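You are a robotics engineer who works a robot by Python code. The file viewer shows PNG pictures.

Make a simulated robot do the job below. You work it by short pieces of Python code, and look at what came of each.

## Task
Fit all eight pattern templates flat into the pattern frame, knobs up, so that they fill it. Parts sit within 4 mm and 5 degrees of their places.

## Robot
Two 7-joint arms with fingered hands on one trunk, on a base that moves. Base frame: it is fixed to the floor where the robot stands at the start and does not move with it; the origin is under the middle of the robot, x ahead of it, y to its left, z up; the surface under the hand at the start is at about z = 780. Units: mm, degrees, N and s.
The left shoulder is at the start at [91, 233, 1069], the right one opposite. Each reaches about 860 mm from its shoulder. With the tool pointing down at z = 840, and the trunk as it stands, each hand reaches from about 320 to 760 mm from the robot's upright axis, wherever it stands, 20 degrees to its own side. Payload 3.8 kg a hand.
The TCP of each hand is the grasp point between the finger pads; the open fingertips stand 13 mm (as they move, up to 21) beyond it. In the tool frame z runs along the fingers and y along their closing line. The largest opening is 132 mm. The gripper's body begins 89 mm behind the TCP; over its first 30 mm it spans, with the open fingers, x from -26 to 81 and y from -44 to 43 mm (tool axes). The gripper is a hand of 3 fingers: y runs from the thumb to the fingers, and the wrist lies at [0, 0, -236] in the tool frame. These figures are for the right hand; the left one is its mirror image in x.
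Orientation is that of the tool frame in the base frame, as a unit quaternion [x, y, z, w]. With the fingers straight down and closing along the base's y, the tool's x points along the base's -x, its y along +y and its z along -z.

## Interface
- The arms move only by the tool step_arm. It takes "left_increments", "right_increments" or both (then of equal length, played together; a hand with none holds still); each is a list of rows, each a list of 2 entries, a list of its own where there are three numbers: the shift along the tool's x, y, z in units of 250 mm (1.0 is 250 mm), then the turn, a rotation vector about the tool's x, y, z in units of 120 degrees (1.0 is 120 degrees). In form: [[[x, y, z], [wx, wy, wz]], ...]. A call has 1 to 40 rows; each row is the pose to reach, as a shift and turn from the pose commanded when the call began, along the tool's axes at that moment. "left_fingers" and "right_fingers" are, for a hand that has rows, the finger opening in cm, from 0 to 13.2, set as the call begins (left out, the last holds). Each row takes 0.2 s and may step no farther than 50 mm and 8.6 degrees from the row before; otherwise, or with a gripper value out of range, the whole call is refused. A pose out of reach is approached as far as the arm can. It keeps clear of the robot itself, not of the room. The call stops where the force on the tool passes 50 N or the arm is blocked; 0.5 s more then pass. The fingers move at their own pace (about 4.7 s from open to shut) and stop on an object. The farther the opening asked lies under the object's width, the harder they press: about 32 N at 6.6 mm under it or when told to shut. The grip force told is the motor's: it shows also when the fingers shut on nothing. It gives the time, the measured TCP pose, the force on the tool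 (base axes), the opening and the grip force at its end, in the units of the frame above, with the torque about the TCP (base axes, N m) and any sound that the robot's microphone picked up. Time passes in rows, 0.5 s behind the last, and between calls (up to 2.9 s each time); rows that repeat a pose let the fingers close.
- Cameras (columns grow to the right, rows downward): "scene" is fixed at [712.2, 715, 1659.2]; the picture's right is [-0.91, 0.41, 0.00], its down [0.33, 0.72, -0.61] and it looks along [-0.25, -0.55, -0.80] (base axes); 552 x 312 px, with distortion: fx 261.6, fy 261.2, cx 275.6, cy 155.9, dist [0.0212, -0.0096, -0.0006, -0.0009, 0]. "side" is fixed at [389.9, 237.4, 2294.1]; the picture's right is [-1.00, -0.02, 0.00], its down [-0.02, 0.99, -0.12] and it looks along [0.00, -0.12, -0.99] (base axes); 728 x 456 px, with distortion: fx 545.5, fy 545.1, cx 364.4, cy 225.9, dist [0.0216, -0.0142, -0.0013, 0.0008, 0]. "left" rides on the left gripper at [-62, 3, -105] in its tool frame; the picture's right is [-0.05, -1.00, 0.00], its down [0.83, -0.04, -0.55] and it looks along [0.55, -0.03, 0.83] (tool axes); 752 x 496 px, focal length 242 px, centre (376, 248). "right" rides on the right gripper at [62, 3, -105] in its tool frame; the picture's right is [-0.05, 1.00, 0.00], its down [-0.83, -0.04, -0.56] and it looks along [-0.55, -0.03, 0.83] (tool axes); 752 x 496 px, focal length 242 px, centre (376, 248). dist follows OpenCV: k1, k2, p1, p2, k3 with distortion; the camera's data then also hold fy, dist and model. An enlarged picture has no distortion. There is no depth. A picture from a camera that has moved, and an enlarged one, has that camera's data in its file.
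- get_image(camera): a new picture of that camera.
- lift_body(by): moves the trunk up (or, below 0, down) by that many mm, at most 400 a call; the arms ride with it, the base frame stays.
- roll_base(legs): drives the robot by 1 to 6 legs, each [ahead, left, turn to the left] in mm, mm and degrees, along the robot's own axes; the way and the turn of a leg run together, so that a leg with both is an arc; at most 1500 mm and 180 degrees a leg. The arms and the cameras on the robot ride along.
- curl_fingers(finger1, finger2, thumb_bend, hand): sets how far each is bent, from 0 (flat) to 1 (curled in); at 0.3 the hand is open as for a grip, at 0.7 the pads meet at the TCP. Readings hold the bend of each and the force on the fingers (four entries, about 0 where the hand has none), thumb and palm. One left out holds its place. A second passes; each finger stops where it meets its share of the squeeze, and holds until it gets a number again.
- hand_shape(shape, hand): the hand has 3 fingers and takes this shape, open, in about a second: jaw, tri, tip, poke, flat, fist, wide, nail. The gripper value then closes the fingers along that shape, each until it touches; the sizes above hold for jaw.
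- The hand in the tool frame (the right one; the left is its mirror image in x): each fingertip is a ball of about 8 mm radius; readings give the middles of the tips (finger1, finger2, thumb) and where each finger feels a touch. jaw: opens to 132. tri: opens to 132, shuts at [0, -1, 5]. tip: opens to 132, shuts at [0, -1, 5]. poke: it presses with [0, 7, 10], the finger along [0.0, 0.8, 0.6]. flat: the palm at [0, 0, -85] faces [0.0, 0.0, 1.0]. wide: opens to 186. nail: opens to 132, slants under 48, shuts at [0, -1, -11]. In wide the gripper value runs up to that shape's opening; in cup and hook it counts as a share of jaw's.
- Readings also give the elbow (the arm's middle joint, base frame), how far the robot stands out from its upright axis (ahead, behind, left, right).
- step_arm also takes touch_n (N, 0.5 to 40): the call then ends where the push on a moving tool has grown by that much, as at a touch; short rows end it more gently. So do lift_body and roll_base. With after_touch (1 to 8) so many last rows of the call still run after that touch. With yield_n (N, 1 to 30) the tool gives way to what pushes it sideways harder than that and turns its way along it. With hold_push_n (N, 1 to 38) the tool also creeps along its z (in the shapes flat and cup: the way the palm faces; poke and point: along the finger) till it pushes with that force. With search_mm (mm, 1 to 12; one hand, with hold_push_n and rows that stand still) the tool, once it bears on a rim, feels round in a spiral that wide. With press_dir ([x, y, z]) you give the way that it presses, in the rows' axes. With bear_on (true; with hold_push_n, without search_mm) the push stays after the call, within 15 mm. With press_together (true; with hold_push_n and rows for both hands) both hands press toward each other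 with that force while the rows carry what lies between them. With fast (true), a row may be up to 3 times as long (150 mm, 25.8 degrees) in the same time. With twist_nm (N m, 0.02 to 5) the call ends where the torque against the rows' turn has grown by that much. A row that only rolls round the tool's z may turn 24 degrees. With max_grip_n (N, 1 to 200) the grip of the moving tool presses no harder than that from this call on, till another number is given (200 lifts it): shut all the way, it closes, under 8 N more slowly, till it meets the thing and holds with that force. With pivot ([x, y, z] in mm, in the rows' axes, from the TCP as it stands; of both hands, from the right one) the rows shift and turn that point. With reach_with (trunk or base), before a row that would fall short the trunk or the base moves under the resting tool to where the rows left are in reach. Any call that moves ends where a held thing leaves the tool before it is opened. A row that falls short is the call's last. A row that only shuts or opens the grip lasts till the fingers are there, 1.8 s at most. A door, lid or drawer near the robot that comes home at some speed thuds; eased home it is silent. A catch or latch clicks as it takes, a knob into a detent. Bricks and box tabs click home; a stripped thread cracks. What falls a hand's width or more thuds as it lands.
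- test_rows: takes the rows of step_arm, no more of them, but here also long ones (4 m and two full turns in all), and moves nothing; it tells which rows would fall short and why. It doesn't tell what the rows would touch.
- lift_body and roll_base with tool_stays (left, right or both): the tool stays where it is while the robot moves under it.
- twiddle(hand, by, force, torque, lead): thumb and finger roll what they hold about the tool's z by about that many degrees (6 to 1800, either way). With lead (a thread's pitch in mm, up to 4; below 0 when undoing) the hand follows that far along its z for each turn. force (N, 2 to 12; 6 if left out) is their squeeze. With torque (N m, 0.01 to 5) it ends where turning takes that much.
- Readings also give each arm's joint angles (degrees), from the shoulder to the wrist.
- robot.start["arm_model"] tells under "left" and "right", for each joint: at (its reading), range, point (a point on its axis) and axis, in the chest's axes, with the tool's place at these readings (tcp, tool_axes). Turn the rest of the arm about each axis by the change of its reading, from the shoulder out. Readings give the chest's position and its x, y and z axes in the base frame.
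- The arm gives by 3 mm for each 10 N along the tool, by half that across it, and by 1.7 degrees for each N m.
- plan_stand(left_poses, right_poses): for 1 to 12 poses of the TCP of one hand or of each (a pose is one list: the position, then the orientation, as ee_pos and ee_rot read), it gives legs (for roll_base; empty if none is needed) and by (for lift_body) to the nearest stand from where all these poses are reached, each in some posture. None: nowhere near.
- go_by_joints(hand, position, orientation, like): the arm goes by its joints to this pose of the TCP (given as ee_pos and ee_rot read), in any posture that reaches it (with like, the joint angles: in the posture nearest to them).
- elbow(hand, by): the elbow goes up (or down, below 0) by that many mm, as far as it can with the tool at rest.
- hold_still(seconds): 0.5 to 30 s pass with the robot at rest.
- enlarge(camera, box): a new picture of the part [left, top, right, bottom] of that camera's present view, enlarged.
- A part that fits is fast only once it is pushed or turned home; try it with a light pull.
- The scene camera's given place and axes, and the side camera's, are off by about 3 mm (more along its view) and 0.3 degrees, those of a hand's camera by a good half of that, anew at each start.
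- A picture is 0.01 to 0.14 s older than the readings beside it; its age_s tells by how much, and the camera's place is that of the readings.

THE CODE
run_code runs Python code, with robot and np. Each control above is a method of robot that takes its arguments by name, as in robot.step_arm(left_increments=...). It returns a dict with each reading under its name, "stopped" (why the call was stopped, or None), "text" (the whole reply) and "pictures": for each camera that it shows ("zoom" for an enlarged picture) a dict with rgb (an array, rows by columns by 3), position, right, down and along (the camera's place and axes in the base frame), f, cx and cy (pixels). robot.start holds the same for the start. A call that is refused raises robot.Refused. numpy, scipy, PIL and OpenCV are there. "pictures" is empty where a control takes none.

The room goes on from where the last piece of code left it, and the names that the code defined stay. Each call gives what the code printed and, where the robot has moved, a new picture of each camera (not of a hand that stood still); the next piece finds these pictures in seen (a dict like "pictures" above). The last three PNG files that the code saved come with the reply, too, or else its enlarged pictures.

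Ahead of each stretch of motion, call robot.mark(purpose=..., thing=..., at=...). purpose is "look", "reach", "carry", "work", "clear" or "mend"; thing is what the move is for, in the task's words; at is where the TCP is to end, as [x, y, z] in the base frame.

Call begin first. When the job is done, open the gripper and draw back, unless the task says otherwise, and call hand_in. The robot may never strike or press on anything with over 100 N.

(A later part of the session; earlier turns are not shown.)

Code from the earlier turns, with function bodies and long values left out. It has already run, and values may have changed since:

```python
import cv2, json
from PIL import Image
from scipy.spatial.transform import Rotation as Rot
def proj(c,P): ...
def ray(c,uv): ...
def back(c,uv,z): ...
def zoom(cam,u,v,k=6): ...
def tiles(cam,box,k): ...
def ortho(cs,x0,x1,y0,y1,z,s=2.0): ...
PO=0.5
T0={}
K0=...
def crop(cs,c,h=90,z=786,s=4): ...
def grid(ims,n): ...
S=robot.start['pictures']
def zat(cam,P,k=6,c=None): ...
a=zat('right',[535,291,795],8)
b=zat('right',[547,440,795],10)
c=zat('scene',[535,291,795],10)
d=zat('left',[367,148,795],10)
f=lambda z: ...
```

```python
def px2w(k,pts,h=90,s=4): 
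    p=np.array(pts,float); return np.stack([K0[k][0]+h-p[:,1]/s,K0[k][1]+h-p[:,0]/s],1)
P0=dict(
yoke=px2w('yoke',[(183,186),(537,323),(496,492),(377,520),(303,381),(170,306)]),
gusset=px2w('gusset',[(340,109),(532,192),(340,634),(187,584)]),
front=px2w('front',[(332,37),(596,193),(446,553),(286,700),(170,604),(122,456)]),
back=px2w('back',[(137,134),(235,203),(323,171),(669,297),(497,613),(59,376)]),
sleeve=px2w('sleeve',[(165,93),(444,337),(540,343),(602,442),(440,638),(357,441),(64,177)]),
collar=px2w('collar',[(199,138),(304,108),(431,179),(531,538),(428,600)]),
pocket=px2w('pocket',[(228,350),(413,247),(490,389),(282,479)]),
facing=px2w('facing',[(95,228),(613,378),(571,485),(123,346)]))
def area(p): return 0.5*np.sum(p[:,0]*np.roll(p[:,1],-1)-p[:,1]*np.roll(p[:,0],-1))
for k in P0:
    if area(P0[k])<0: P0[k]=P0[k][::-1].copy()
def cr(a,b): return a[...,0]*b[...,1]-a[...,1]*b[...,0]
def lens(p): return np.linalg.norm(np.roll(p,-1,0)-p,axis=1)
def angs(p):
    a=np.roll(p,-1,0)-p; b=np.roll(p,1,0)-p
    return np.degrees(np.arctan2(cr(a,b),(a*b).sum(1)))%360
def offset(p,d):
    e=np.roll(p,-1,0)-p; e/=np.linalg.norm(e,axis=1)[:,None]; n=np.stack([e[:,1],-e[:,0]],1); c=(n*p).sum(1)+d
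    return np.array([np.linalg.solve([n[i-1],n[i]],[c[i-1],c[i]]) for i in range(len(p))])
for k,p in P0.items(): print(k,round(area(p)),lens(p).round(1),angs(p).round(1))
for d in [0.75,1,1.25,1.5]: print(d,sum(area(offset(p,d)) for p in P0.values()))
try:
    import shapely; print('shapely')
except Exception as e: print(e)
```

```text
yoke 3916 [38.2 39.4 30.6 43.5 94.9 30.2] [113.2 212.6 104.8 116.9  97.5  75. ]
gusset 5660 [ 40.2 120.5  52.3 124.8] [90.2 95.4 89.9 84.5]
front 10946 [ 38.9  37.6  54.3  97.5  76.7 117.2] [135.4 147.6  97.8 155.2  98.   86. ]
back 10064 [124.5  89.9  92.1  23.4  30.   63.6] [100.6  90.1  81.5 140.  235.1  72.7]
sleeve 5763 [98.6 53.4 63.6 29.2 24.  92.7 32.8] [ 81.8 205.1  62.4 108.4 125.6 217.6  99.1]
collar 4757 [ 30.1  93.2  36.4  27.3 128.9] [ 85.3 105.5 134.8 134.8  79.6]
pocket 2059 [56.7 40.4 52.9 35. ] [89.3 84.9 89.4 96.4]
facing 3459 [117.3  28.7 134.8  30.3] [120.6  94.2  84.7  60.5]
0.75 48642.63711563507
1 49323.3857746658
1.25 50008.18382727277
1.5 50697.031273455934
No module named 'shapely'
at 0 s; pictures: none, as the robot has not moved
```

```python
from scipy.ndimage import map_coordinates, gaussian_filter1d
from scipy.optimize import least_squares
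def sample(cs,P):
    # P: (n,m,3) profiles; one picture per profile
    out=np.full(P.shape,np.nan); best=np.zeros(P.shape[0])
    for c in cs:
        uv=proj(c,P); H,W=c['rgb'].shape[:2]
        m=np.minimum(np.minimum(uv[...,0],W-1-uv[...,0]),np.minimum(uv[...,1],H-1-uv[...,1])).min(1)
        m[((P[:,0]-c['position'])@c['along'])<=0]=-1
        ok=m>best
        if not ok.any(): continue
        im=cv2.remap(c['rgb'].astype(np.float32),(uv[ok][...,0]-PO).astype(np.float32),(uv[ok][...,1]-PO).astype(np.float32),cv2.INTER_LINEAR)
        out[ok]=im; best[ok]=m[ok]
    return out
def edge_pts(cs,a,b,z,w=2.5,step=1.0,marg=3,frac=0.35,sig=0.2):
    # inside is on the left of a->b; gives first strong step from the inside out
    L=np.linalg.norm(b-a); e=(b-a)/L; n=np.array([e[1],-e[0]])
    ts=np.arange(marg,L-marg,step); ds=np.arange(-w,w+1e-6,0.05)
    Q=a+ts[:,None,None]*e+ds[None,:,None]*n
    Z=z(Q) if callable(z) else np.full(Q.shape[:2],z)
    I=sample(cs,np.concatenate([Q,Z[...,None]],-1))
    res=[]
    for t,pr in zip(ts,I):
        if np.isnan(pr).any(): continue
        g=np.linalg.norm(gaussian_filter1d(pr,sig/0.05,axis=0,order=1,mode='nearest'),axis=1)
        if g.max()<0.8: continue
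        pk=[i for i in range(2,len(g)-2) if g[i]>=g[i-1] and g[i]>g[i+1] and g[i]>frac*g.max()]
        if pk: res.append(a+t*e+ds[pk[0]]*n)
    return np.array(res).reshape(-1,2)
def fitline(q,tol=0.25):
    rng=np.random.default_rng(0); best=None
    for _ in range(150):
        i,j=rng.choice(len(q),2,replace=False); e=q[j]-q[i]; e/=np.linalg.norm(e); m=np.abs(cr(q-q[i],e))<tol
        if best is None or m.sum()>best.sum(): best=m
    for _ in range(2):
        c=q[best].mean(0); e=np.linalg.svd(q[best]-c)[2][0]; best=np.abs(cr(q-c,e))<tol
    return c,e,best.sum(),np.std(cr(q[best]-c,e))
def refine(cs,p,z,verbose=False,**kw):
    Ls=[];info=[]
    for i in range(len(p)):
        a,b=p[i],p[(i+1)%len(p)]; q=edge_pts(cs,a,b,z,**kw)
        if len(q)<8: Ls.append((a,(b-a)/np.linalg.norm(b-a))); info.append((0,0)); continue
        c,e,n,sd=fitline(q); Ls.append((c,e)); info.append((int(n),round(float(sd),2)))
    out=[]
    for i in range(len(p)):
        (c1,e1),(c2,e2)=Ls[i-1],Ls[i]; t=cr(c2-c1,e2)/cr(e1,e2); out.append(c1+t*e1)
    if verbose: print('   ',info)
    return np.array(out)
np.set_printoptions(suppress=True,linewidth=170,precision=2)
M={}
offs={'side':np.array([0,0]),'right':np.array([0,-4.3]),'left':np.array([3.2,-5])}
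for k,cams in dict(yoke=['side'],gusset=['side','right'],front=['side','right'],back=['side'],facing=['side','right','left'],sleeve=['right'],collar=['left'],pocket=['left']).items():
    for cam in cams:
        p=P0[k]+(offs[cam] if k not in('collar','pocket') else 0)
        if k=='sleeve': p=P0[k]+[2,-9.5]
        if k=='facing' and cam=='right': p=p+[2.3,0]
        if k=='front' and cam=='right': p=p+[-1.5,1.3]
        p=refine(T0[cam],p,786); p=refine(T0[cam],p,786,w=1.5,verbose=True); M[k,cam]=p
        print(k,cam,lens(p),angs(p),p.mean(0))
```

```text
[(33, 0.05), (34, 0.06), (25, 0.08), (38, 0.07), (89, 0.07), (24, 0.08)]
yoke side [38.06 39.68 30.81 43.49 95.09 29.92] [114.03 211.38 105.01 116.89  97.71  74.99] [652.86 173.87]
    [(36, 0.05), (82, 0.06), (39, 0.08), (74, 0.08)]
gusset side [ 41.42 120.26  49.88 124.46] [88.67 95.31 90.09 85.93] [566.29  53.09]
    [(36, 0.04), (114, 0.04), (44, 0.07), (80, 0.12)]
gusset right [ 41.04 119.9   49.93 124.19] [88.6  95.59 89.95 85.86] [566.89  49.14]
    [(34, 0.05), (33, 0.03), (48, 0.04), (93, 0.1), (72, 0.06), (112, 0.05)]
front side [ 39.26  38.12  53.63  98.64  77.29 117.35] [135.27 147.59  98.05 155.12  97.83  86.13] [ 610.8  -119.22]
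    [(34, 0.04), (32, 0.04), (48, 0.03), (92, 0.06), (69, 0.1), (108, 0.09)]
front right [ 39.29  37.61  53.64  97.32  76.43 116.02] [135.08 147.52  98.35 154.71  98.03  86.31] [ 610.09 -122.21]
    [(119, 0.08), (85, 0.05), (72, 0.06), (19, 0.08), (25, 0.07), (58, 0.06)]
back side [124.93  90.76  91.08  24.55  30.35  63.92] [100.57  90.01  81.44 140.75 235.02  72.22] [ 575.07 -380.12]
    [(112, 0.09), (23, 0.06), (82, 0.11), (23, 0.07)]
facing side [117.58  28.92 134.29  28.59] [120.91  93.88  84.28  60.93] [366.72 150.26]
    [(111, 0.03), (23, 0.03), (84, 0.07), (23, 0.05)]
facing right [116.64  28.8  132.99  28.05] [120.72  93.86  84.14  61.27] [369.03 146.69]
    [(111, 0.07), (23, 0.08), (83, 0.08), (23, 0.08)]
facing left [117.36  29.01 133.81  28.19] [120.93  93.72  84.24  61.12] [369.11 145.58]
    [(91, 0.05), (47, 0.06), (58, 0.05), (24, 0.04), (18, 0.02), (86, 0.03), (24, 0.13)]
sleeve right [97.12 52.94 63.4  29.46 23.66 91.08 32.62] [ 82.05 205.35  62.15 107.84 124.97 219.02  98.61] [568.77 453.65]
    [(25, 0.04), (88, 0.05), (31, 0.03), (22, 0.02), (101, 0.1)]
collar left [ 30.06  93.59  36.4   27.35 129.45] [ 85.63 105.1  134.92 135.2   79.15] [541.75 286.36]
    [(52, 0.07), (36, 0.03), (47, 0.09), (30, 0.04)]
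pocket left [56.99 41.02 53.34 35.39] [89.98 84.52 89.63 95.87] [449.17 479.64]
at 0 s; pictures: none, as the robot has not moved
```

```python
def R2(a): a=np.radians(a); return np.array([[np.cos(a),-np.sin(a)],[np.sin(a),np.cos(a)]])
def sc(p,s): return p.mean(0)+(p-p.mean(0))*s
PG=dict(yoke=M['yoke','side'],gusset=M['gusset','side'],front=M['front','side'],back=M['back','side'],facing=M['facing','side'],sleeve=sc(M['sleeve','right'],1.012),collar=sc(M['collar','left'],0.997),pocket=M['pocket','left'])
COL=dict(yoke=(240,120,30),gusset=(120,70,160),front=(60,140,60),back=(55,90,180),facing=(240,140,170),sleeve=(240,210,40),collar=(190,40,40),pocket=(40,130,130))
# frame coords: u to the right (-y), v up (+x)
FW,FH=270.0,180.0
FR=np.array([(0,0),(FW,0),(FW,FH),(26,FH),(0,FH-26)],float)
s_=2;pad=60
def ras(p):
    m=np.zeros((int((FH+2*pad)*s_),int((FW+2*pad)*s_)),np.uint8); cv2.fillPoly(m,[np.round((p+pad)*s_*16).astype(np.int32)],1,shift=4); return m.astype(bool)
E={k:offset(p,0.6) for k,p in PG.items()}
out0=~ras(FR)
sols=[]
def cands(placed):
    segs=[(FR[i],FR[(i+1)%5]) for i in range(5)]
    for q in placed.values(): segs+=[(q[(i+1)%len(q)],q[i]) for i in range(len(q))]
    return segs
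def contact(q,occ):
    ring=ras(offset(q,2.5))&~ras(offset(q,1.5)); return (ring&occ).sum()/s_**2
beam=[(0,{},out0)]
for depth in range(8):
    nb=[];seenk=set()
    for scv,placed,occ in beam:
        for k,p in E.items():
            if k in placed: continue
            pin=offset(p,-2.2)
            for a,b in cands(placed):
                for i in range(len(p)):
                    c,d=p[i],p[(i+1)%len(p)]
                    an=np.degrees(np.arctan2(*(b-a)[::-1])-np.arctan2(*(d-c)[::-1])); R=R2(an)
                    for t in (a-R@c,b-R@d):
                        qi=pin@R.T+t
                        if qi.min()<0 or qi[:,0].max()>FW or qi[:,1].max()>FH: continue
                        tt=np.vstack([qi,(qi+np.roll(qi,1,0))/2]); ii=((tt+pad)*s_).astype(int)
                        if occ[ii[:,1],ii[:,0]].any(): continue
                        q=p@R.T+t
                        pl=dict(placed); pl[k]=q
                        key=tuple(sorted((kk,)+tuple((v[:2].ravel()/6).round()) for kk,v in pl.items()))
                        if key in seenk: continue
                        seenk.add(key)
                        if (ras(qi)&occ).any(): continue
                        nb.append((scv+contact(q,occ)-0.5*lens(q).sum(),pl,occ|ras(q)))
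    nb.sort(key=lambda x:-x[0]); beam=nb[:25]; print(depth,len(nb),beam[0][0] if beam else None, list(beam[0][1]) if beam else None)
    if not beam: break
def draw_layout(pl,s=3):
    im=np.full((int((FH+20)*s),int((FW+20)*s),3),255,np.uint8)
    tp=lambda p: np.round(np.stack([p[:,0]+10,FH+10-p[:,1]],1)*s*16).astype(np.int32)
    cv2.polylines(im,[tp(FR)],True,(0,0,0),1,cv2.LINE_AA,4)
    for k,q in pl.items(): cv2.fillPoly(im,[tp(offset(q,-0.6))],COL[k],cv2.LINE_AA,4)
    return im
Image.fromarray(grid([draw_layout(b[1],2.5) for b in beam[:1]+beam[-3:]],2)).save('a.png')
```

```text
0 142 16.723579540672205 ['facing']
1 3207 112.90352087437634 ['back', 'collar']
2 2837 151.31924326827513 ['back', 'collar', 'sleeve']
3 1866 185.47089250219534 ['back', 'collar', 'gusset', 'pocket']
4 1257 263.54530354276244 ['back', 'collar', 'sleeve', 'front', 'yoke']
5 547 337.13456104641995 ['back', 'collar', 'sleeve', 'front', 'yoke', 'gusset']
6 107 472.85814058709224 ['back', 'collar', 'sleeve', 'front', 'yoke', 'gusset', 'facing']
7 8 603.0862547112538 ['back', 'collar', 'sleeve', 'front', 'yoke', 'gusset', 'facing', 'pocket']
at 0 s; pictures: a.png
```

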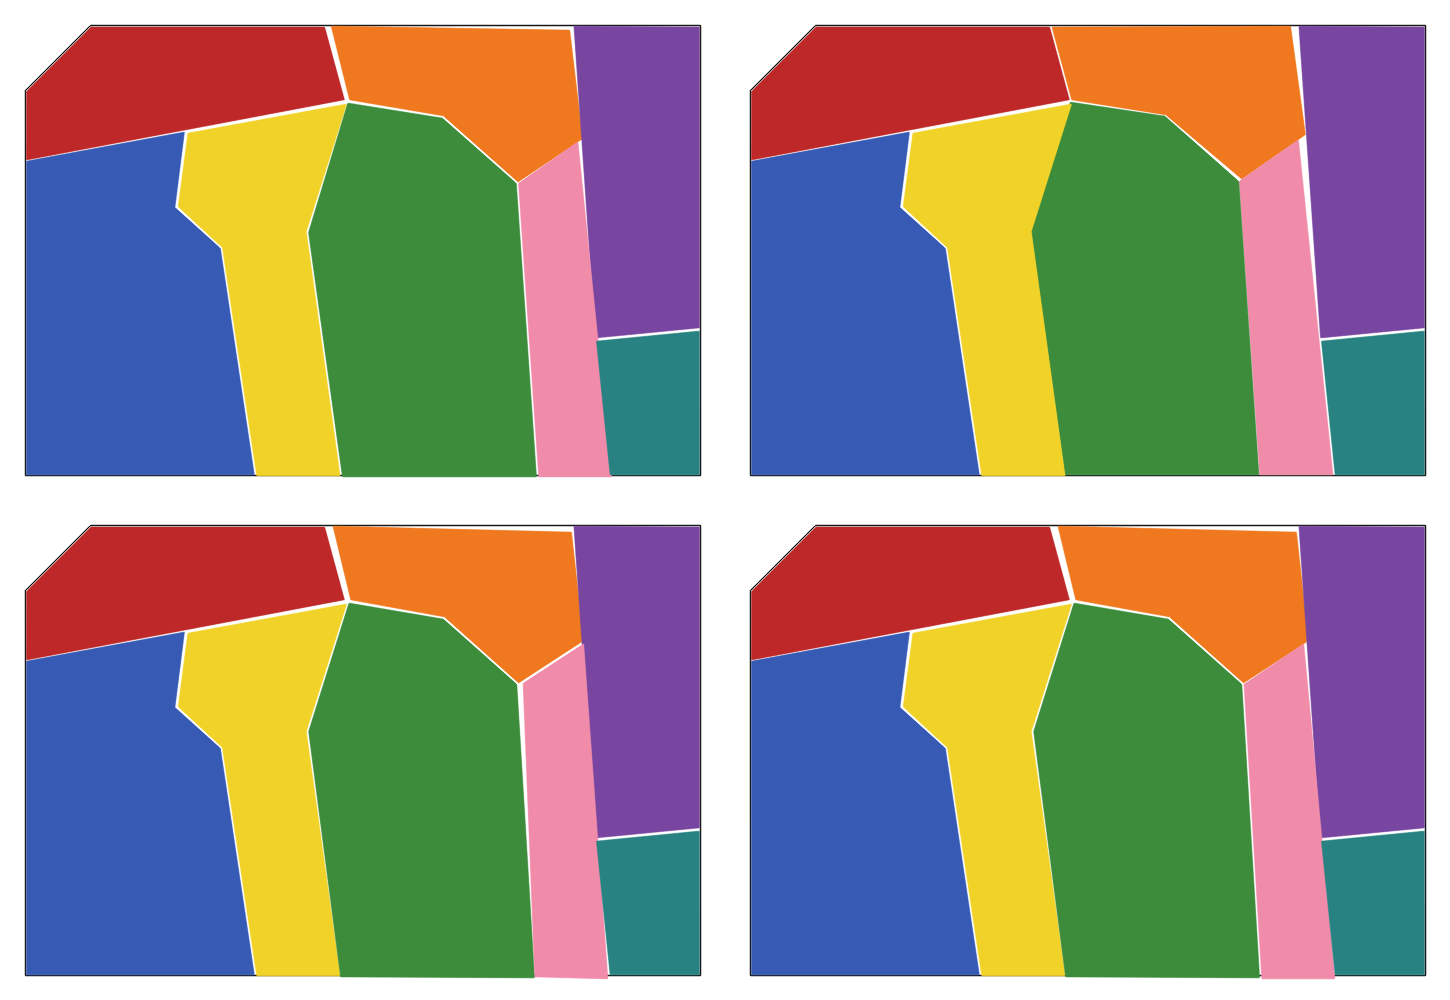

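```python
LAY0=beam[0][1]
for (k,cam,i) in [('gusset','side',3),('gusset','right',3),('gusset','side',1),('gusset','side',2),('facing','side',2),('facing','right',2),('collar','left',4)]:
    p=M[k,cam]; a,b=p[i],p[(i+1)%len(p)]; q=edge_pts(T0[cam],a,b,786,w=3.5,step=5); e=(b-a)/np.linalg.norm(b-a)
    print(k,cam,i,'t',((q-a)@e).round(0)[[0,-1]],'\n  ',cr(q-a,e).round(1))
def fw(pts): p=np.array(pts,float); return np.stack([520-p[:,1]/3,40-p[:,0]/3],1)
print(fw([(239,110),(1044,267),(137,644),(320,126),(226,189)]),fw([(232,116),(133,648),(936,802)]))
ims=[]
for cam,P in [('right',[432,-306,786]),('right',[478,-45,786]),('left',[478,-45,786]),('left',[256,-275,786]),('scene',[300,0,786]),('scene',[478,-45,786])]:
    ims.append(f(zat(cam,P,12)))
Image.fromarray(grid(ims,2)).save('a.png')
Image.fromarray(ortho(T0['scene'],180,800,-480,800,786,1.2)).save('b.png')
```

```text
gusset side 3 t [  3. 118.] 
   [ 2.5  2.4  2.   1.6  1.4  1.   0.6  0.3 -0.1 -0.  -0.1 -0.1 -0.1 -0.  -0.2 -0.   0.   0.  -0.  -0.   0.1 -0.1 -0.2 -0.5]
gusset right 3 t [  3. 118.] 
   [ 2.2  1.9  1.7  1.3  1.   0.7  0.3  0.2 -0.2 -0.1 -0.1 -0.1 -0.1 -0.1 -0.  -0.   0.2  0.   0.1  0.2  0.1  0.1 -0.2 -0.2]
gusset side 1 t [  3. 113.] 
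   [-0.1 -0.8 -0.  -0.1 -0.9 -0.1 -0.8  0.  -0.8  0.1 -0.  -0.1  0.  -0.1  0.1  0.  -0.1  0.1 -0.  -0.2 -0.  -0.1  0.1]
gusset side 2 t [ 3. 43.] 
   [ 0.7 -0.1  0.1 -0.1  0.1  0.1 -0.1  0.7 -0.1]
facing side 2 t [  3. 128.] 
   [ 0.   0.   0.  -0.  -0.  -0.  -0.1 -0.1 -0.1 -0.1 -0.2 -0.1 -0.2 -0.2 -0.2 -0.2  0.1  0.2  0.3  0.3  0.7  0.7  1.   1.1  1.4  1.5]
facing right 2 t [  3. 128.] 
   [ 0.   0.   0.   0.   0.1  0.  -0.1 -0.1  0.  -0.  -0.  -0.  -0.1 -0.1 -0.1  0.   0.1  0.3  0.5  0.7  0.8  1.1  1.2  1.4  1.6  1.7]
collar left 4 t [  3. 123.] 
   [ 0.2  0.2  0.3  0.2  0.  -0.1  0.3  0.3  0.3  0.3 -0.1  0.4 -0.1  0.4  0.1 -0.1  0.4 -0.   0.  -0.1  0.   0.   0.   0.1  0.1]
[[ 483.33  -39.67]
 [ 431.   -308.  ]
 [ 305.33   -5.67]
 [ 478.    -66.67]
 [ 457.    -35.33]] [[ 481.33  -37.33]
 [ 304.     -4.33]
 [ 252.67 -272.  ]]
at 0 s; pictures: a.png, b.png
```

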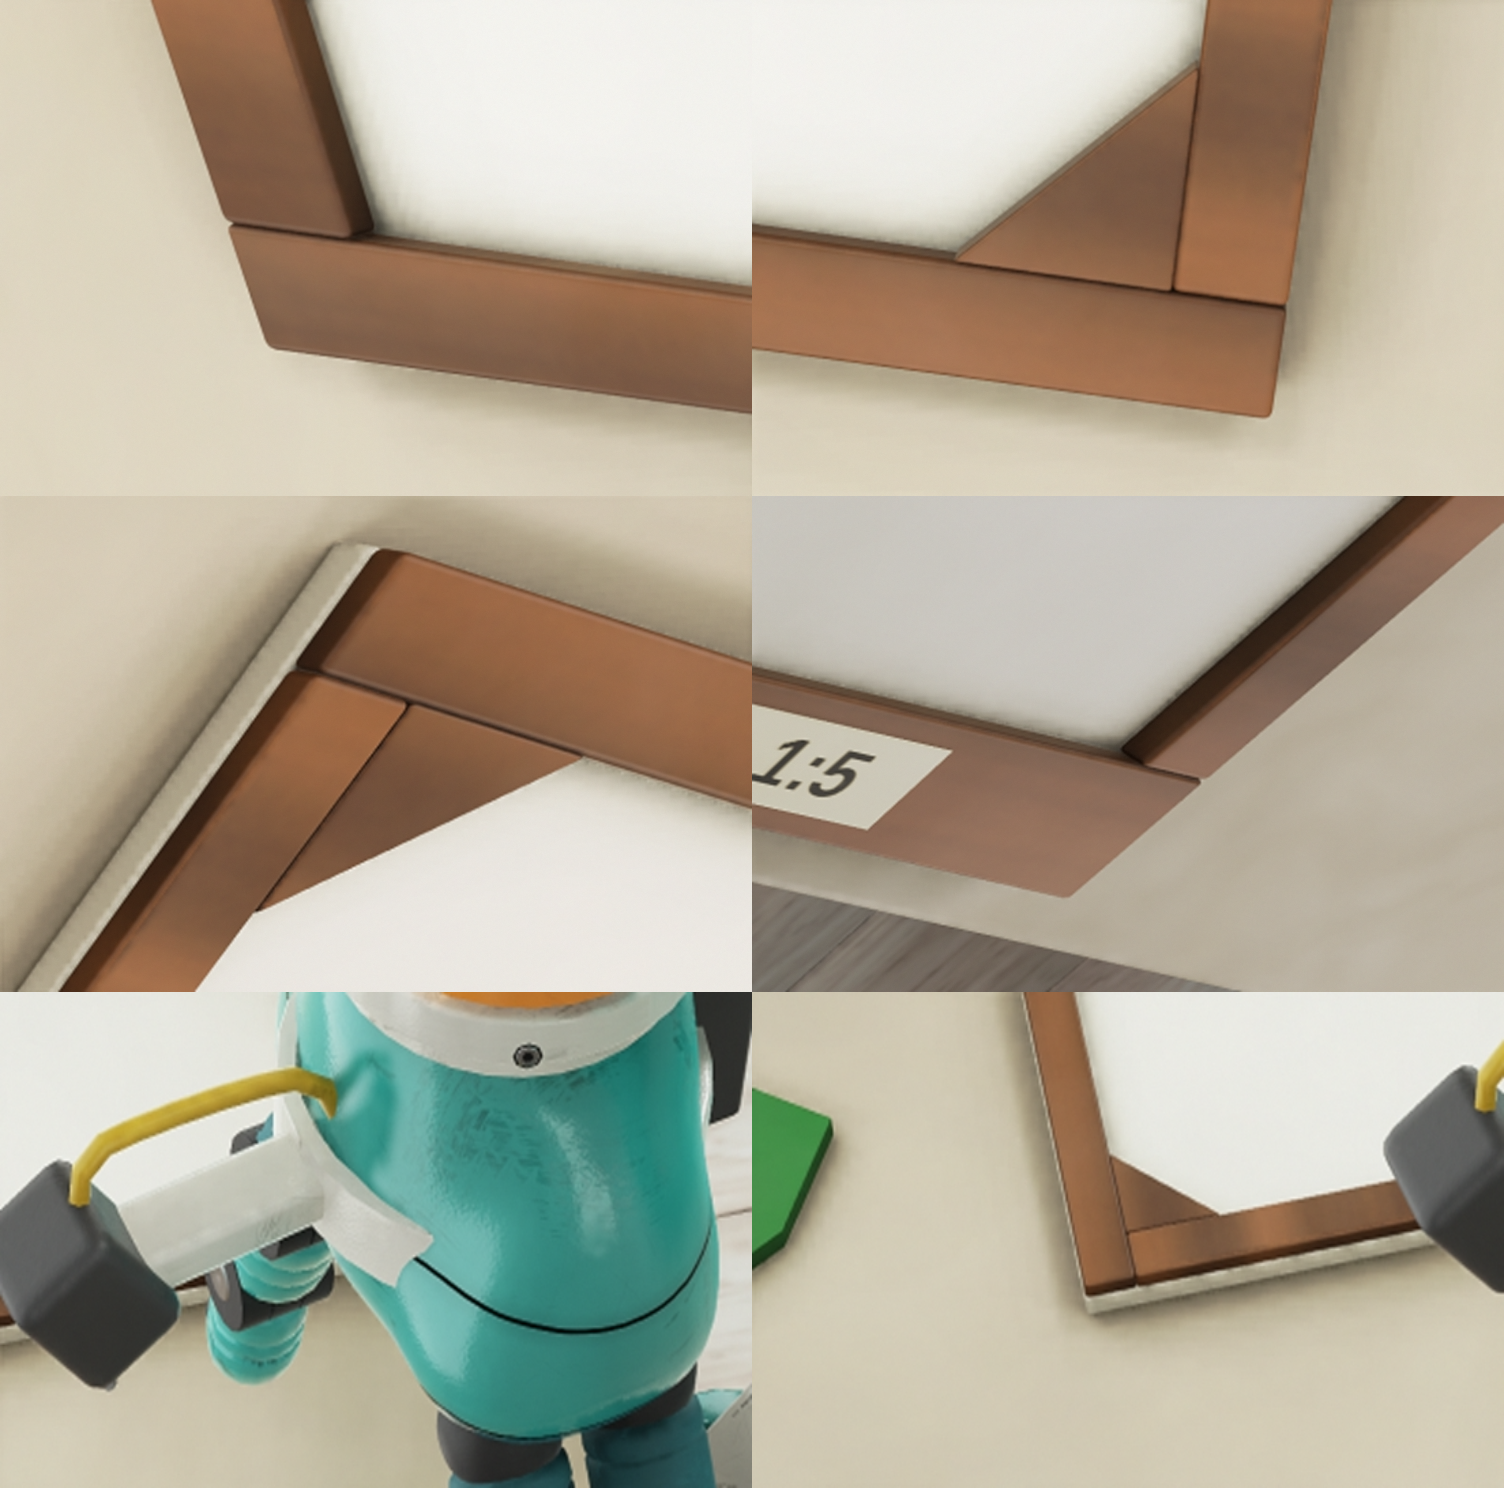

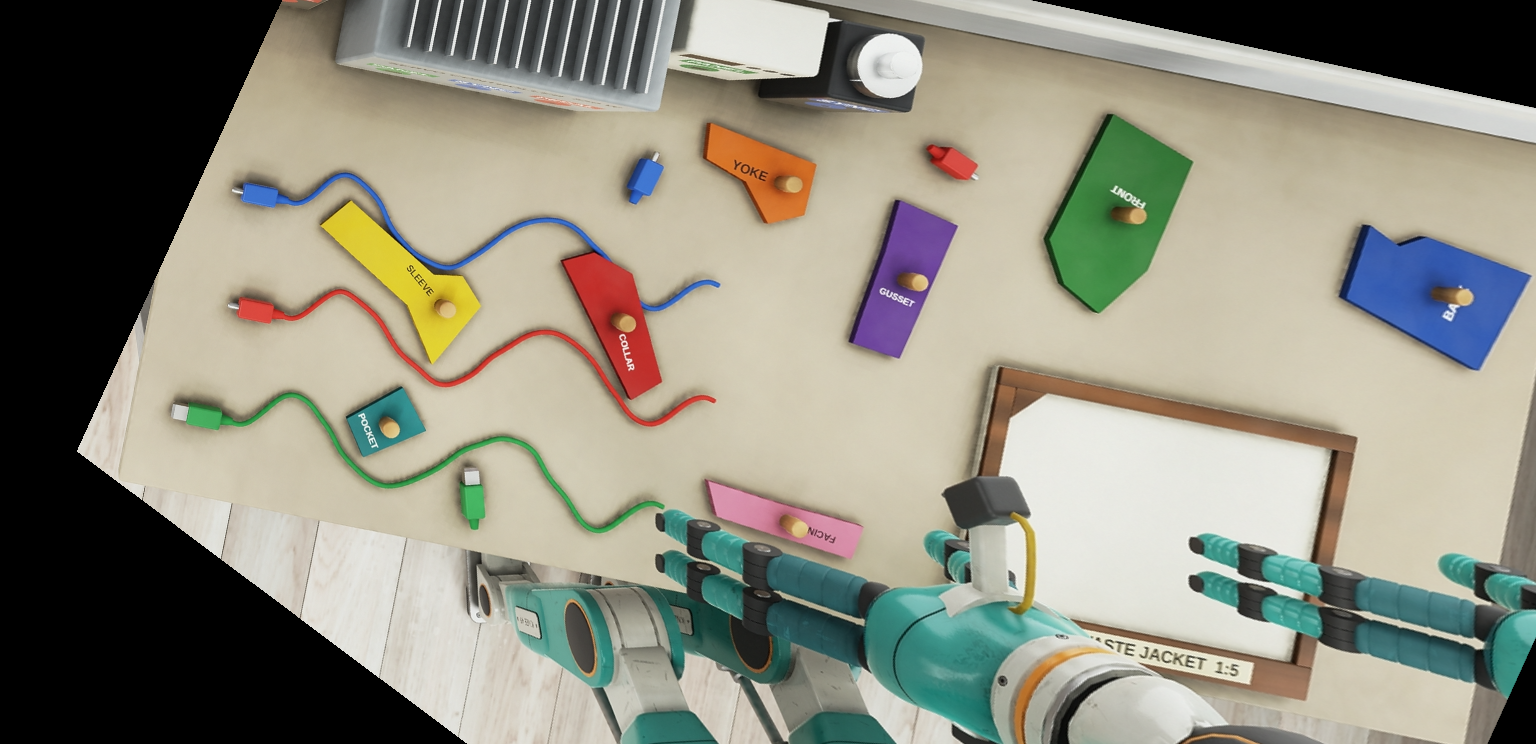

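```python
def Rz(a): return Rot.from_euler('z',a,degrees=True).as_matrix()
def yaw_of(R): return np.degrees(np.arctan2(R[1,0]-R[0,1],R[0,0]+R[1,1]))
def rigid(A,B):
    a=A-A.mean(0); b=B-B.mean(0); an=np.degrees(np.arctan2(cr(a,b).sum(),(a*b).sum())); return an,B.mean(0)-R2(an)@A.mean(0)
KN=dict(yoke=px2w('yoke',[(421,379)])[0],gusset=px2w('gusset',[(359,369)])[0],front=px2w('front',[(347,365)])[0],back=px2w('back',[(359,359)])[0],facing=px2w('facing',[(356,360)])[0],sleeve=px2w('sleeve',[(470,444)])[0]+[2,-9.5],collar=px2w('collar',[(383,331)])[0],pocket=px2w('pocket',[(356,367)])[0])
OB={}
for k in PG:
    q=offset(LAY0[k],-0.6); an,t=rigid(q,PG[k]); kn=R2(an).T@(KN[k]-t)
    p=q-kn
    def kink(p,i,t0,end,dd):
        a,b=p[i],p[(i+1)%len(p)]; e=(b-a)/np.linalg.norm(b-a); n=np.array([e[1],-e[0]]); p=p.copy(); m=a+t0*e
        p[(i+end)%len(p)]+=dd*n; return np.insert(p,i+1,m,0)
    if k=='gusset': p=kink(p,3,43,0,2.7)
    if k=='facing': p=kink(p,2,77,1,1.9)
    OB[k]=dict(poly=p,R=Rz(an),t=np.r_[KN[k],786.],goal=kn); print(k,round(an,1),kn,KN[k])
# frame: local origin at the inner lower-left corner, z=0 at the rim top
G=dict(W=271.,H=181.,C=27.,rim=5.,bw=14.,bn=26.,th=6.,kh=18.,kr=7.)
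def fpoly(G): return np.array([(0,0),(G['W'],0),(G['W'],G['H']),(G['C'],G['H']),(0,G['H']-G['C'])],float)
def fouter(G): return np.array([(-G['bw'],-G['bn']),(G['W']+G['bw'],-G['bn']),(G['W']+G['bw'],G['H']+G['bw']),(-G['bw'],G['H']+G['bw'])],float)
OB['frame']=dict(R=Rz(-100.9),t=np.array([305.3,-5.7,790.]))
def cam_in(c,R,t):
    d=dict(c); d['position']=R.T@(c['position']-t)
    for a in('right','down','along'): d[a]=R.T@c[a]
    return d
def camR(c):
    A=np.stack([c['right'],c['down'],c['along']],1); u,_,v=np.linalg.svd(A); return u@v
def corr(c,x):
    A=camR(c); B=A@Rot.from_rotvec(np.radians(x[3:6])).as_matrix(); d=dict(c); d['position']=c['position']+A@x[:3]
    d['right'],d['down'],d['along']=B.T; return d
HUE=dict(yoke=(22,9,0.68),gusset=(275,22,0.35),front=(120,22,0.35),back=(223,14,0.5),facing=(338,18,0.22),sleeve=(51,8,0.6),collar=(0,9,0.6),pocket=(184,14,0.45),knob=(33,10,0.27),wood=(21,12,0.3))
def cmask(im,k):
    h=cv2.cvtColor(np.nan_to_num(im).astype(np.float32).reshape(-1,1,3)/255,cv2.COLOR_RGB2HSV).reshape(im.shape)
    if k=='white': return (h[...,1]<0.16)&(h[...,2]>0.55)
    h0,dh,s0=HUE[k]; return (np.abs((h[...,0]-h0+180)%360-180)<dh)&(h[...,1]>s0)&(h[...,2]>0.12)
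def coarse(cs,k,R,t,rng_=14,angs_=(0,)):
    cl=[cam_in(c,R,t) for c in cs]; p=OB[k]['poly'] if k!='frame' else fouter(G); s=2
    lo=np.floor(p.min(0)-rng_-20); hi=np.ceil(p.max(0)+rng_+20)
    im=ortho(cl,lo[0],hi[0],lo[1],hi[1],0,s); m=cmask(im,k if k!='frame' else 'wood').astype(np.float32)
    h=cv2.cvtColor(im,cv2.COLOR_RGB2HSV); bg=((h[...,1]<75)&(h[...,2]>110)&(m==0)).astype(np.float32)
    w=m-bg; best=None
    for an in angs_:
        tm=np.zeros((im.shape[0]-2*rng_*s,im.shape[1]-2*rng_*s),np.float32)
        tp=lambda q: np.round((((hi-rng_)-q@R2(an).T)*s-0.5)[:,::-1]*16).astype(np.int32)
        cv2.fillPoly(tm,[tp(offset(p,5))],-1,shift=4); cv2.fillPoly(tm,[tp(p)],1,shift=4)
        if k=='frame': cv2.fillPoly(tm,[tp(fpoly(G))],-1,shift=4)
        r=cv2.matchTemplate(w,tm,cv2.TM_CCORR); r=cv2.GaussianBlur(r,(0,0),1.5); i,j=np.unravel_index(r.argmax(),r.shape)
        if best is None or r.max()>best[0]: best=(r.max(),an,np.array([rng_-i/s,rng_-j/s,0]))
    return R@Rz(best[1]),t+R@best[2]
def det_edge(cl,a,b,z,col,mode,w,inset=0.,outcol=None,marg=2.5):
    L=np.linalg.norm(b-a); e=(b-a)/L; n=np.array([e[1],-e[0]])
    ts=np.arange(marg,L-marg,0.7); ds=np.arange(-w,w+1e-6,0.05)
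    Q=a+ts[:,None,None]*e+np.r_[-w-inset-0.3,ds,w+0.3][None,:,None]*n
    I=sample(cl,np.concatenate([Q,np.full(Q.shape[:2]+(1,),z)],-1)); ok=~np.isnan(I).any((1,2))&cmask(I[:,0],col)
    if mode!='first' :
        ok&=~cmask(I[:,-1],col)
        hh=cv2.cvtColor(np.nan_to_num(I[:,-1:]).astype(np.float32)/255,cv2.COLOR_RGB2HSV)[:,0]
        ok&=~((np.abs(hh[:,0]-175)<22)&(hh[:,1]>0.25))
    if outcol: ok&=cmask(I[:,-1],outcol)
    res=[]
    for t,pr in zip(ts[ok],I[ok][:,1:-1]):
        g=np.linalg.norm(gaussian_filter1d(pr,3,axis=0,order=1,mode='nearest'),axis=1)
        if g.max()<0.8: continue
        pk=[i for i in range(2,len(g)-2) if g[i]>=g[i-1] and g[i]>g[i+1] and g[i]>0.4*g.max()]
        if not pk: continue
        i=pk[0] if mode!='max' else max(pk,key=lambda i:g[i]); res.append(a+t*e+ds[i]*n)
    if len(res)<12: return None
    q=np.array(res); c,ee,nn,sd=fitline(q,0.22)
    if nn<12 or nn<0.5*len(q) or abs(cr(ee,e))>0.09: return None
    s=((q-c)@ee)[np.abs(cr(q-c,ee))<0.22]; sd_=s.std()
    return [np.r_[c+(s.mean()+sg*sd_)*ee,z] for sg in(-1,1)],nn
def observe(cs,k,R,t,w=1.5,knob=True):
    # gives rays in the camera's own axes
    cl=[cam_in(c,R,t) for c in cs]; o=cl[0]['position']; A=camR(cl[0]); out=[]
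    def add(kind,i,r,sg=1.):
        if r is None: return
        for P in r[0]:
            px=np.linalg.norm(P-o)/max(c['f'] for c in cs)
            out.append(dict(kind=kind,i=i,d=A.T@(P-o)/np.linalg.norm(P-o),sig=sg*(0.08+0.25*px)*max(1,np.sqrt(40/r[1]))))
    def sidew(a,b,h):
        e=(b-a)/np.linalg.norm(b-a); n=np.array([e[1],-e[0]]); return ((o[:2]-a)@n)/o[2]*h
    if k=='frame':
        p=fpoly(G)
        for i in range(5):
            b,a=p[i],p[(i+1)%5]; sw=sidew(a,b,G['rim'])
            if sw>0: add('fi_b',i,det_edge(cl,a,b,-G['rim'],'wood','max',w,sw,'white'))
            else: add('fi_t',i,det_edge(cl,a,b,0,'wood','max',w,0,'white'))
        p=fouter(G)
        for i in range(4):
            a,b=p[i],p[(i+1)%4]
            if sidew(a,b,G['rim'])<0: add('fo_t',i,det_edge(cl,a,b,0,'wood','max',w),1.5)
        return out
    p=OB[k]['poly']; px=np.linalg.norm(o)/max(c['f'] for c in cs)
    for i in range(len(p)):
        a,b=p[i],p[(i+1)%len(p)]; sw=sidew(a,b,G['th'])
        if sw<0.15: add('top',i,det_edge(cl,a,b,0,k,'sil',w))
        elif sw>2.5*px:
            add('top',i,det_edge(cl,a,b,0,k,'first',min(w,max(0.7*sw,0.6))),1.5)
            add('bot',i,det_edge(cl,a,b,-G['th'],k,'max',min(w,max(0.7*sw,0.6)),sw),2)
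        else: add('mid',i,det_edge(cl,a,b,-G['th']/2,k,'max',w,sw),1+2*sw)
    if knob:
        a0=np.arctan2(-o[1],-o[0]); th=a0+np.radians(np.arange(-90,91,10)); ds=np.arange(-2.5,2.5,0.05)
        U=np.stack([np.cos(th),np.sin(th)],1); Q=U[:,None]*(G['kr']+ds)[None,:,None]
        I=sample(cl,np.concatenate([Q,np.full(Q.shape[:2]+(1,),G['kh'])],-1)); ok=~np.isnan(I).any((1,2))&cmask(I[:,0],'knob')&cmask(I[:,-1],k)
        for q,pr in zip(Q[ok],I[ok]):
            g=np.linalg.norm(gaussian_filter1d(pr,3,axis=0,order=1,mode='nearest'),axis=1); add('knob',0,([np.r_[q[g.argmax()],G['kh']]],40),2.5)
    return out
def pack(obs):
    return dict(kind=np.array([x['kind'] for x in obs]),i=np.array([x['i'] for x in obs],int),d=np.array([x['d'] for x in obs]).reshape(-1,3),sig=np.array([x['sig'] for x in obs]))
def resid(ob,k,cpos,cA,R,t,poly,G):
    o=R.T@(cpos-t); D=ob['d']@(R.T@cA).T; kd=ob['kind']; out=np.zeros(len(kd))
    zs=dict(top=0,bot=-G['th'],mid=-G['th']/2,knob=G['kh'],fi_b=-G['rim'],fi_t=-0.3,fo_t=-0.3)
    for kk in set(kd):
        m=kd==kk; Q=o[:2]+D[m,:2]*((zs[kk]-o[2])/D[m,2])[:,None]
        if kk=='knob': out[m]=np.linalg.norm(Q,axis=1)-G['kr']; continue
        p=poly if k!='frame' else (fouter(G) if kk=='fo_t' else fpoly(G)); i=ob['i'][m]; a=p[i]; e=p[(i+1)%len(p)]-a
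        out[m]=cr(Q-a,e)/np.linalg.norm(e,axis=1)
    return out
def track(cs,k,R,t,ws=(3,1.5,1.0),dof=(1e2,1e2,1e-3,1e-3,1e-3,1e2),knob=True):
    c=cs[0]; A=camR(c); x=np.zeros(6); R0,t0=R,t; dof=np.array(dof)
    ps=lambda x:(Rot.from_rotvec(np.radians(x[3:])).as_matrix()@R0,t0+x[:3])
    for w in ws:
        ob=pack(observe(cs,k,R,t,w,knob=False))
        if len(ob['sig'])<4: return None
        x=least_squares(lambda x:np.r_[resid(ob,k,c['position'],A,*ps(x),OB[k].get('poly'),G)/ob['sig'],x/dof],x,loss='soft_l1').x; R,t=ps(x)
    ob=pack(observe(cs,k,R,t,1.2,knob=knob))
    return R,t,ob,resid(ob,k,c['position'],A,R,t,OB[k].get('poly'),G)
VIEWS={cam+'0':dict(cam=cam,cs=T0[cam],x=np.zeros(6)) for cam in T0}
CC={cam:np.zeros(6) for cam in T0}
OBS=[]
for vn,v in VIEWS.items():
    for k in OB:
        if (v['cam'],k) in [('left','yoke'),('left','back'),('side','pocket'),('right','pocket')]: continue
        R,t=coarse(v['cs'],k,OB[k]['R'],OB[k]['t']); r=track(v['cs'],k,R,t,dof=(100,100,3,.3,.3,100))
        if r is None: print(vn,k,'none'); continue
        OBS.append(dict(v=vn,k=k,pose=k,ob=r[2])); print(vn,k,r[1],round(yaw_of(r[0]),2),len(r[3]),np.abs(r[3][r[2]['kind']!='knob']).mean().round(2))
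```

```text
yoke -110.1 [194.96 154.78] [650.25 154.75]
gusset -113.4 [246.93 122.24] [569.75  51.25]
front 59.4 [158.93  68.46] [ 625.75 -124.75]
back -28.5 [40.47 61.43] [ 560.25 -389.75]
facing -21.1 [215.22  61.15] [367. 149.]
sleeve 129.6 [ 89.6  117.02] [546. 428.]
collar -164.3 [ 59.51 157.73] [537.25 285.25]
pocket -157.0 [250.51  28.73] [449.25 479.  ]
side0 yoke [650.53 154.67 785.16] -109.99 31 0.17
side0 gusset [569.36  51.74 789.02] -113.62 29 0.21
side0 front [ 625.74 -124.64  786.35] 59.41 29 0.09
side0 back [ 560.29 -389.84  785.83] -28.5 29 0.03
side0 facing [366.96 149.24 787.48] -20.97 29 0.08
side0 sleeve [543.7  435.48 788.88] 130.01 29 0.1
side0 collar [533.92 290.22 788.52] -164.04 29 0.13
side0 frame [303.6   -3.59 788.53] -100.79 6 0.02
scene0 yoke [648.92 148.08 785.21] -110.67 35 0.15
scene0 gusset [569.01  47.42 789.02] -113.84 18 0.15
scene0 front [ 622.71 -131.89  785.88] 58.98 25 0.1
scene0 back [ 555.53 -397.29  786.3 ] -28.78 29 0.15
scene0 facing [365.55 144.68 785.85] -21.21 28 0.34
scene0 sleeve [544.17 429.51 783.55] 129.64 18 0.19
scene0 collar [533.85 284.91 785.96] -164.53 30 0.16
scene0 pocket [446.39 477.77 783.76] -157.17 18 0.23
scene0 frame [301.93  -6.1  792.99] -101.22 14 0.31
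right0 yoke [652.66 151.   782.97] -110.44 35 0.14
right0 gusset [571.02  47.48 784.84] -113.86 31 0.07
right0 front [ 626.6  -128.53  783.5 ] 59.21 29 0.14
right0 back [ 559.35 -392.42  784.96] -28.87 33 0.2
right0 facing [369.21 146.84 783.58] -21.32 27 0.18
right0 sleeve [548.51 434.29 781.41] 129.62 37 0.12
right0 collar [534.35 284.24 785.42] -165.63 24 0.37
right0 frame [305.27  -5.26 790.  ] -101.09 14 0.3
left0 gusset [572.6   46.45 787.09] -113.65 24 0.1
left0 front [ 624.57 -130.47  785.58] 57.23 12 0.48
left0 facing [368.98 143.99 785.  ] -21.18 31 0.17
left0 sleeve [547.68 431.85 783.96] 129.9 31 0.04
left0 collar [537.21 285.39 787.26] -164.27 29 0.04
left0 pocket [449.15 479.16 785.65] -156.95 17 0.04
left0 frame [305.97  -7.   791.65] -101.02 16 0.3
at 0 s; pictures: none, as the robot has not moved
```

```python
from scipy.sparse import lil_matrix
G.update(tz=779.,base=5.)
PS={k:dict(k=k,R=OB[k]['R'].copy(),t=OB[k]['t'].copy(),on='table') for k in OB}
PS['collar']['on']='free'; PS['frame']['on']='frame'
GP=dict(W=(271,5),H=(181,5),C=(27,3),rim=(5,2),bw=(14,1),bn=(26,2),th=(6,2),kh=(18,5),kr=(7,1),tz=(780,2),base=(5,2))
def bundle(verbose=True):
    blocks={}; n=0
    def new(key,m):
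        nonlocal n; blocks[key]=slice(n,n+m); n+=m
    for c in CC: new(('c',c),6)
    for v in VIEWS: new(('v',v),6)
    for p in PS: new(('p',p),6)
    for k in OB:
        if k!='frame': new(('o',k),OB[k]['poly'].size)
    gk=list(GP); new('g',len(gk))
    Gx=lambda x:{k:G[k]+d for k,d in zip(gk,x[blocks['g']])}
    def pose(x,p): d=x[blocks['p',p]]; return Rot.from_rotvec(np.radians(d[3:])).as_matrix()@PS[p]['R'],PS[p]['t']+d[:3]
    fs=[]
    for v in VIEWS.values(): v.setdefault('A',camR(v['cs'][0]))
    for o in OBS:
        def fo(x,o=o):
            v=VIEWS[o['v']]; k=o['k']; cx=CC[v['cam']]+x[blocks['c',v['cam']]]+v['x']+x[blocks['v',o['v']]]
            A=v['A']; poly=None if k=='frame' else OB[k]['poly']+x[blocks['o',k]].reshape(-1,2)
            return resid(o['ob'],k,v['cs'][0]['position']+A@cx[:3],A@Rot.from_rotvec(np.radians(cx[3:])).as_matrix(),*pose(x,o['pose']),poly,Gx(x))/o['ob']['sig']
        fs.append((fo,[('c',VIEWS[o['v']]['cam']),('v',o['v']),('p',o['pose']),'g']+([('o',o['k'])] if o['k']!='frame' else []),True))
    for c in CC:
        s=np.array([3,3,5,.3,.3,.3]) if c in('side','scene') else np.array([1.8,1.8,2.5,.18,.18,.18])
        fs.append((lambda x,c=c,s=s:(CC[c]+x[blocks['c',c]])/s,[('c',c)],False))
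    for vn,v in VIEWS.items():
        s=np.array([.01]*3+[.001]*3) if v['cam'] in('side','scene') else VS
        fs.append((lambda x,vn=vn,s=s:(VIEWS[vn]['x']+x[blocks['v',vn]])/s,[('v',vn)],False))
    for p in PS:
        def fp(x,p=p):
            R,t=pose(x,p); g=Gx(x); on=PS[p]['on']; r=x[blocks['p',p]]/20
            if on=='free': return r
            z=g['tz']+dict(table=g['th'],frame=g['base']+g['rim'],floor=g['base']+g['th'])[on]
            return np.r_[r,(t[2]-z)/0.05,R[2,:2]/0.0003]
        fs.append((fp,[('p',p),'g'],False))
    for k in OB:
        if k!='frame': fs.append((lambda x,k=k:x[blocks['o',k]]/1.5,[('o',k)],False))
    fs.append((lambda x:np.array([(Gx(x)[k]-GP[k][0])/GP[k][1] for k in gk]),['g'],False))
    x=np.zeros(n)
    for it in range(6):
        Hs=np.zeros((n,n)); g=np.zeros(n); rr=[]
        for fn,keys,rob in fs:
            idx=np.concatenate([np.arange(n)[blocks[k]] for k in keys]); r=fn(x); J=np.zeros((len(r),len(idx)))
            for j,i in enumerate(idx):
                x[i]+=1e-4; J[:,j]=(fn(x)-r)/1e-4; x[i]-=1e-4
            w=1/(1+(r/(2 if it>1 else 30))**2) if rob else np.ones(len(r))
            Hs[np.ix_(idx,idx)]+=J.T@(J*w[:,None]); g[idx]+=J.T@(w*r)
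            if rob: rr.append(r)
        x-=np.linalg.solve(Hs,g)
    sd=np.sqrt(np.diag(np.linalg.inv(Hs)))
    for p in PS: PS[p]['R'],PS[p]['t']=pose(x,p); PS[p]['sd']=sd[blocks['p',p]]
    G.update(Gx(x))
    for c in CC: CC[c]=CC[c]+x[blocks['c',c]]
    for v in VIEWS: VIEWS[v]['x']=VIEWS[v]['x']+x[blocks['v',v]]
    for k in OB:
        if k!='frame': OB[k]['poly']=OB[k]['poly']+x[blocks['o',k]].reshape(-1,2)
    if verbose:
        rr=np.concatenate(rr); print('median res',np.median(np.abs(rr)).round(2),'outliers',(np.abs(rr)>3).sum(),len(rr))
        print({k:(round(float(G[k]),2),round(float(s),2)) for k,s in zip(gk,sd[blocks['g']])})
        for c in CC: print(c,CC[c],sd[blocks['c',c]])
def vcs(vn): v=VIEWS[vn]; return [corr(c,CC[v['cam']]+v['x']) for c in v['cs']]
def reobserve():
    for o in OBS:
        ob=pack(observe(vcs(o['v']),o['k'],PS[o['pose']]['R'],PS[o['pose']]['t'],1.2))
        if len(ob['sig']): o['ob']=ob
def show(p): P=PS[p]; print(p,P['t'],round(yaw_of(P['R']),2),'normal',np.degrees(P['R'][:2,2]),'sd',P.get('sd'))
VS=np.array([.5]*3+[.08]*3)
import time; t0=time.time()
bundle(False); reobserve(); bundle(False); reobserve(); bundle()
for p in PS: show(p)
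for k in PG: print(k,lens(OB[k]['poly']),angs(OB[k]['poly']))
print(time.time()-t0)
```

```text
median res 0.21 outliers 2 860
{'W': (270.21, 0.64), 'H': (180.56, 0.44), 'C': (26.22, 0.19), 'rim': (4.25, 0.19), 'bw': (13.8, 0.14), 'bn': (27.46, 0.23), 'th': (5.48, 0.11), 'kh': (17.28, 0.11), 'kr': (6.79, 0.04), 'tz': (780.52, 1.33), 'base': (6.25, 0.24)}
side [-1.47  0.33  2.99  0.13 -0.    0.21] [2.19 1.84 2.85 0.07 0.09 0.11]
scene [-0.77 -1.39  0.37 -0.19 -0.07 -0.15] [1.58 1.23 2.15 0.03 0.07 0.09]
right [-0.93 -0.15 -1.78 -0.14  0.1  -0.03] [1.27 1.28 1.28 0.08 0.09 0.1 ]
left [-1.32 -0.66  1.4  -0.08  0.04  0.06] [1.21 1.21 1.28 0.08 0.09 0.1 ]
yoke [649.88 151.31 785.99] -111.29 normal [-0. -0.] sd [1.33 1.22 1.32 0.02 0.02 0.74]
gusset [570.2   48.88 786.01] -113.81 normal [-0. -0.] sd [1.32 1.23 1.32 0.02 0.02 0.66]
front [ 625.54 -128.17  786.02] 59.2 normal [ 0. -0.] sd [1.47 1.41 1.32 0.02 0.02 0.51]
back [ 559.83 -393.49  786.  ] -28.61 normal [ 0. -0.] sd [1.73 1.8  1.32 0.02 0.02 0.53]
facing [369.06 146.07 786.  ] -21.22 normal [-0. -0.] sd [1.28 1.2  1.32 0.02 0.02 0.67]
sleeve [546.86 433.32 786.  ] 129.36 normal [0. 0.] sd [1.31 1.31 1.32 0.02 0.02 0.48]
collar [535.99 286.65 785.99] -164.38 normal [-0.02  0.2 ] sd [1.27 1.21 1.33 0.44 0.27 0.65]
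pocket [448.85 479.18 786.01] -156.99 normal [-0.  0.] sd [1.33 1.36 1.32 0.02 0.02 1.31]
frame [305.14  -5.89 791.03] -100.99 normal [-0.  0.] sd [1.41 1.3  1.33 0.02 0.02 0.11]
yoke [38.22 39.48 30.89 43.45 94.84 29.62] [114.53 211.41 104.47 116.96  97.75  74.88]
gusset [ 41.52 120.81  52.67  43.87  81.14] [ 88.73  95.16  89.89  82.49 183.74]
front [ 39.26  38.02  53.56  98.47  77.2  117.17] [135.18 147.71  98.15 154.91  97.98  86.07]
back [124.81  90.76  91.61  24.34  30.01  63.84] [100.64  90.04  81.33 140.73 235.14  72.11]
facing [117.2   28.94  77.17  57.75  30.43] [120.91  94.02  83.89 182.13  59.04]
sleeve [98.34 53.58 63.83 29.59 23.93 92.43 33.01] [ 81.96 205.28  62.16 108.21 124.58 219.23  98.58]
collar [ 30.    93.24  36.3   27.32 129.02] [ 85.61 105.17 134.79 135.4   79.03]
pocket [56.79 40.76 53.19 35.13] [89.87 84.65 89.47 96.01]
7.936643838882446
at 0 s; pictures: none, as the robot has not moved
```

```python
def sdist(P,q):
    a=q[None]; e=(np.roll(q,-1,0)-q)[None]; d=P[:,None]-a; t=np.clip((d*e).sum(-1)/(e*e).sum(-1),0,1)
    ds=np.linalg.norm(d-t[...,None]*e,axis=-1).min(1)
    d2=np.roll(d,-1,1); wn=np.arctan2(cr(d,d2),(d*d2).sum(-1)).sum(1)
    return np.where(np.abs(wn)>3,-ds,ds)
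def dens(p,st=3.,m=0.):
    out=[]
    for a,b in zip(p,np.roll(p,-1,0)):
        L=np.linalg.norm(b-a); out.append(a+np.linspace(m/L,1-m/L,max(int(L/st),2))[:,None]*(b-a))
    return np.vstack(out)
names=['back','collar','sleeve','front','yoke','facing','gusset','pocket']
def placed(k,g,p=None): return (OB[k]['poly'] if p is None else p)@R2(g[2]).T+g[:2]
def gaps(L,pr=True):
    Q={k:placed(k,L[k]) for k in L}; out={}
    for k in L:
        q=Q[k]
        for nm,val in dict(L=q[:,0].min(),R=G['W']-q[:,0].max(),B=q[:,1].min(),T=G['H']-q[:,1].max(),C=((q[:,0]+G['H']-q[:,1]-G['C'])/2**.5).min()).items():
            if val<6: out[k,nm]=val
        for j in L:
            if j>k:
                val=min(sdist(dens(q,1),Q[j]).min(),sdist(dens(Q[j],1),q).min())
                if val<6: out[k,j]=val
    if pr: print(', '.join(f'{a}-{b} {v:.2f}' for (a,b),v in out.items()))
    return out
def fit_nominal(L):
    D={k:dens(OB[k]['poly'],4,3) for k in names}
    def fr(x):
        g={k:x[3*i:3*i+3] for i,k in enumerate(names)}; Q={k:placed(k,g[k]) for k in names}; r=[]
        for k in names:
            P=placed(k,g[k],D[k]); d=np.min([sdist(P,Q[j]) for j in names if j!=k],0); df=-sdist(P,fpoly(G)); r.append(np.where(df<d,df-x[-1],d-x[-2]))
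        return np.concatenate(r)
    s=least_squares(fr,np.r_[np.concatenate([L[k] for k in names]),1.2,.6],loss='soft_l1',f_scale=0.3)
    print('gap',s.x[-2:],'rms',s.fun.std()); return {k:s.x[3*i:3*i+3] for i,k in enumerate(names)}
NOM=fit_nominal({k:np.r_[OB[k]['goal'],0] for k in names}); gaps(NOM)
def f2w(g,F=None):
    F=F or PS['frame']; return F['R']@Rz(g[2]),F['t']+F['R']@np.r_[g[:2],G['th']-G['rim']]
wrap=lambda a:(a+180)%360-180
for k in names:
    R,t=f2w(NOM[k]); print(k,NOM[k],'from',PS[k]['t'],'to',t,'turn',round(wrap(yaw_of(R)-yaw_of(PS[k]['R'])),1))
```

```text
gap [0.84 1.06] rms 0.07474902044041587
back-L 1.02, back-B 0.96, back-collar 0.78, back-sleeve 0.73, collar-L 0.91, collar-T 0.90, collar-C 0.99, collar-sleeve 0.81, collar-front 0.98, collar-yoke 0.77, sleeve-B 0.98, sleeve-yoke 1.58, front-B 1.08, front-sleeve 0.69, front-yoke 0.65, yoke-T 1.09, facing-B 1.03, facing-front 0.75, facing-yoke 0.85, facing-gusset 0.20, facing-pocket 0.81, gusset-R 1.01, gusset-T 1.03, gusset-yoke 0.76, gusset-pocket 0.82, pocket-R 1.04, pocket-B 1.10
back [40.94 61.46  0.07] from [ 559.83 -393.49  786.  ] to [357.67 -57.8  792.26] turn -72.3
collar [ 60.08 157.4   -0.16] from [535.99 286.65 785.99] to [448.2  -94.87 792.26] turn 63.2
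sleeve [ 90.57 116.47  -0.27] from [546.86 433.32 786.  ] to [ 402.21 -117.    792.26] turn 129.4
front [158.15  70.59  -0.02] from [ 625.54 -128.17  786.02] to [ 344.3  -174.6   792.26] turn -160.2
yoke [193.45 154.02  -0.01] from [649.88 151.31 785.99] to [ 419.47 -225.15  792.26] turn 10.3
facing [214.21  62.89   0.02] from [369.06 146.07 786.  ] to [ 326.05 -228.16  792.26] turn -79.7
gusset [245.82 120.56  -0.07] from [570.2   48.88 786.01] to [ 376.64 -270.18  792.26] turn 12.7
pocket [250.35  29.17  -0.06] from [448.85 479.18 786.01] to [ 286.07 -257.21  792.26] turn 55.9
at 0 s; pictures: none, as the robot has not moved
```

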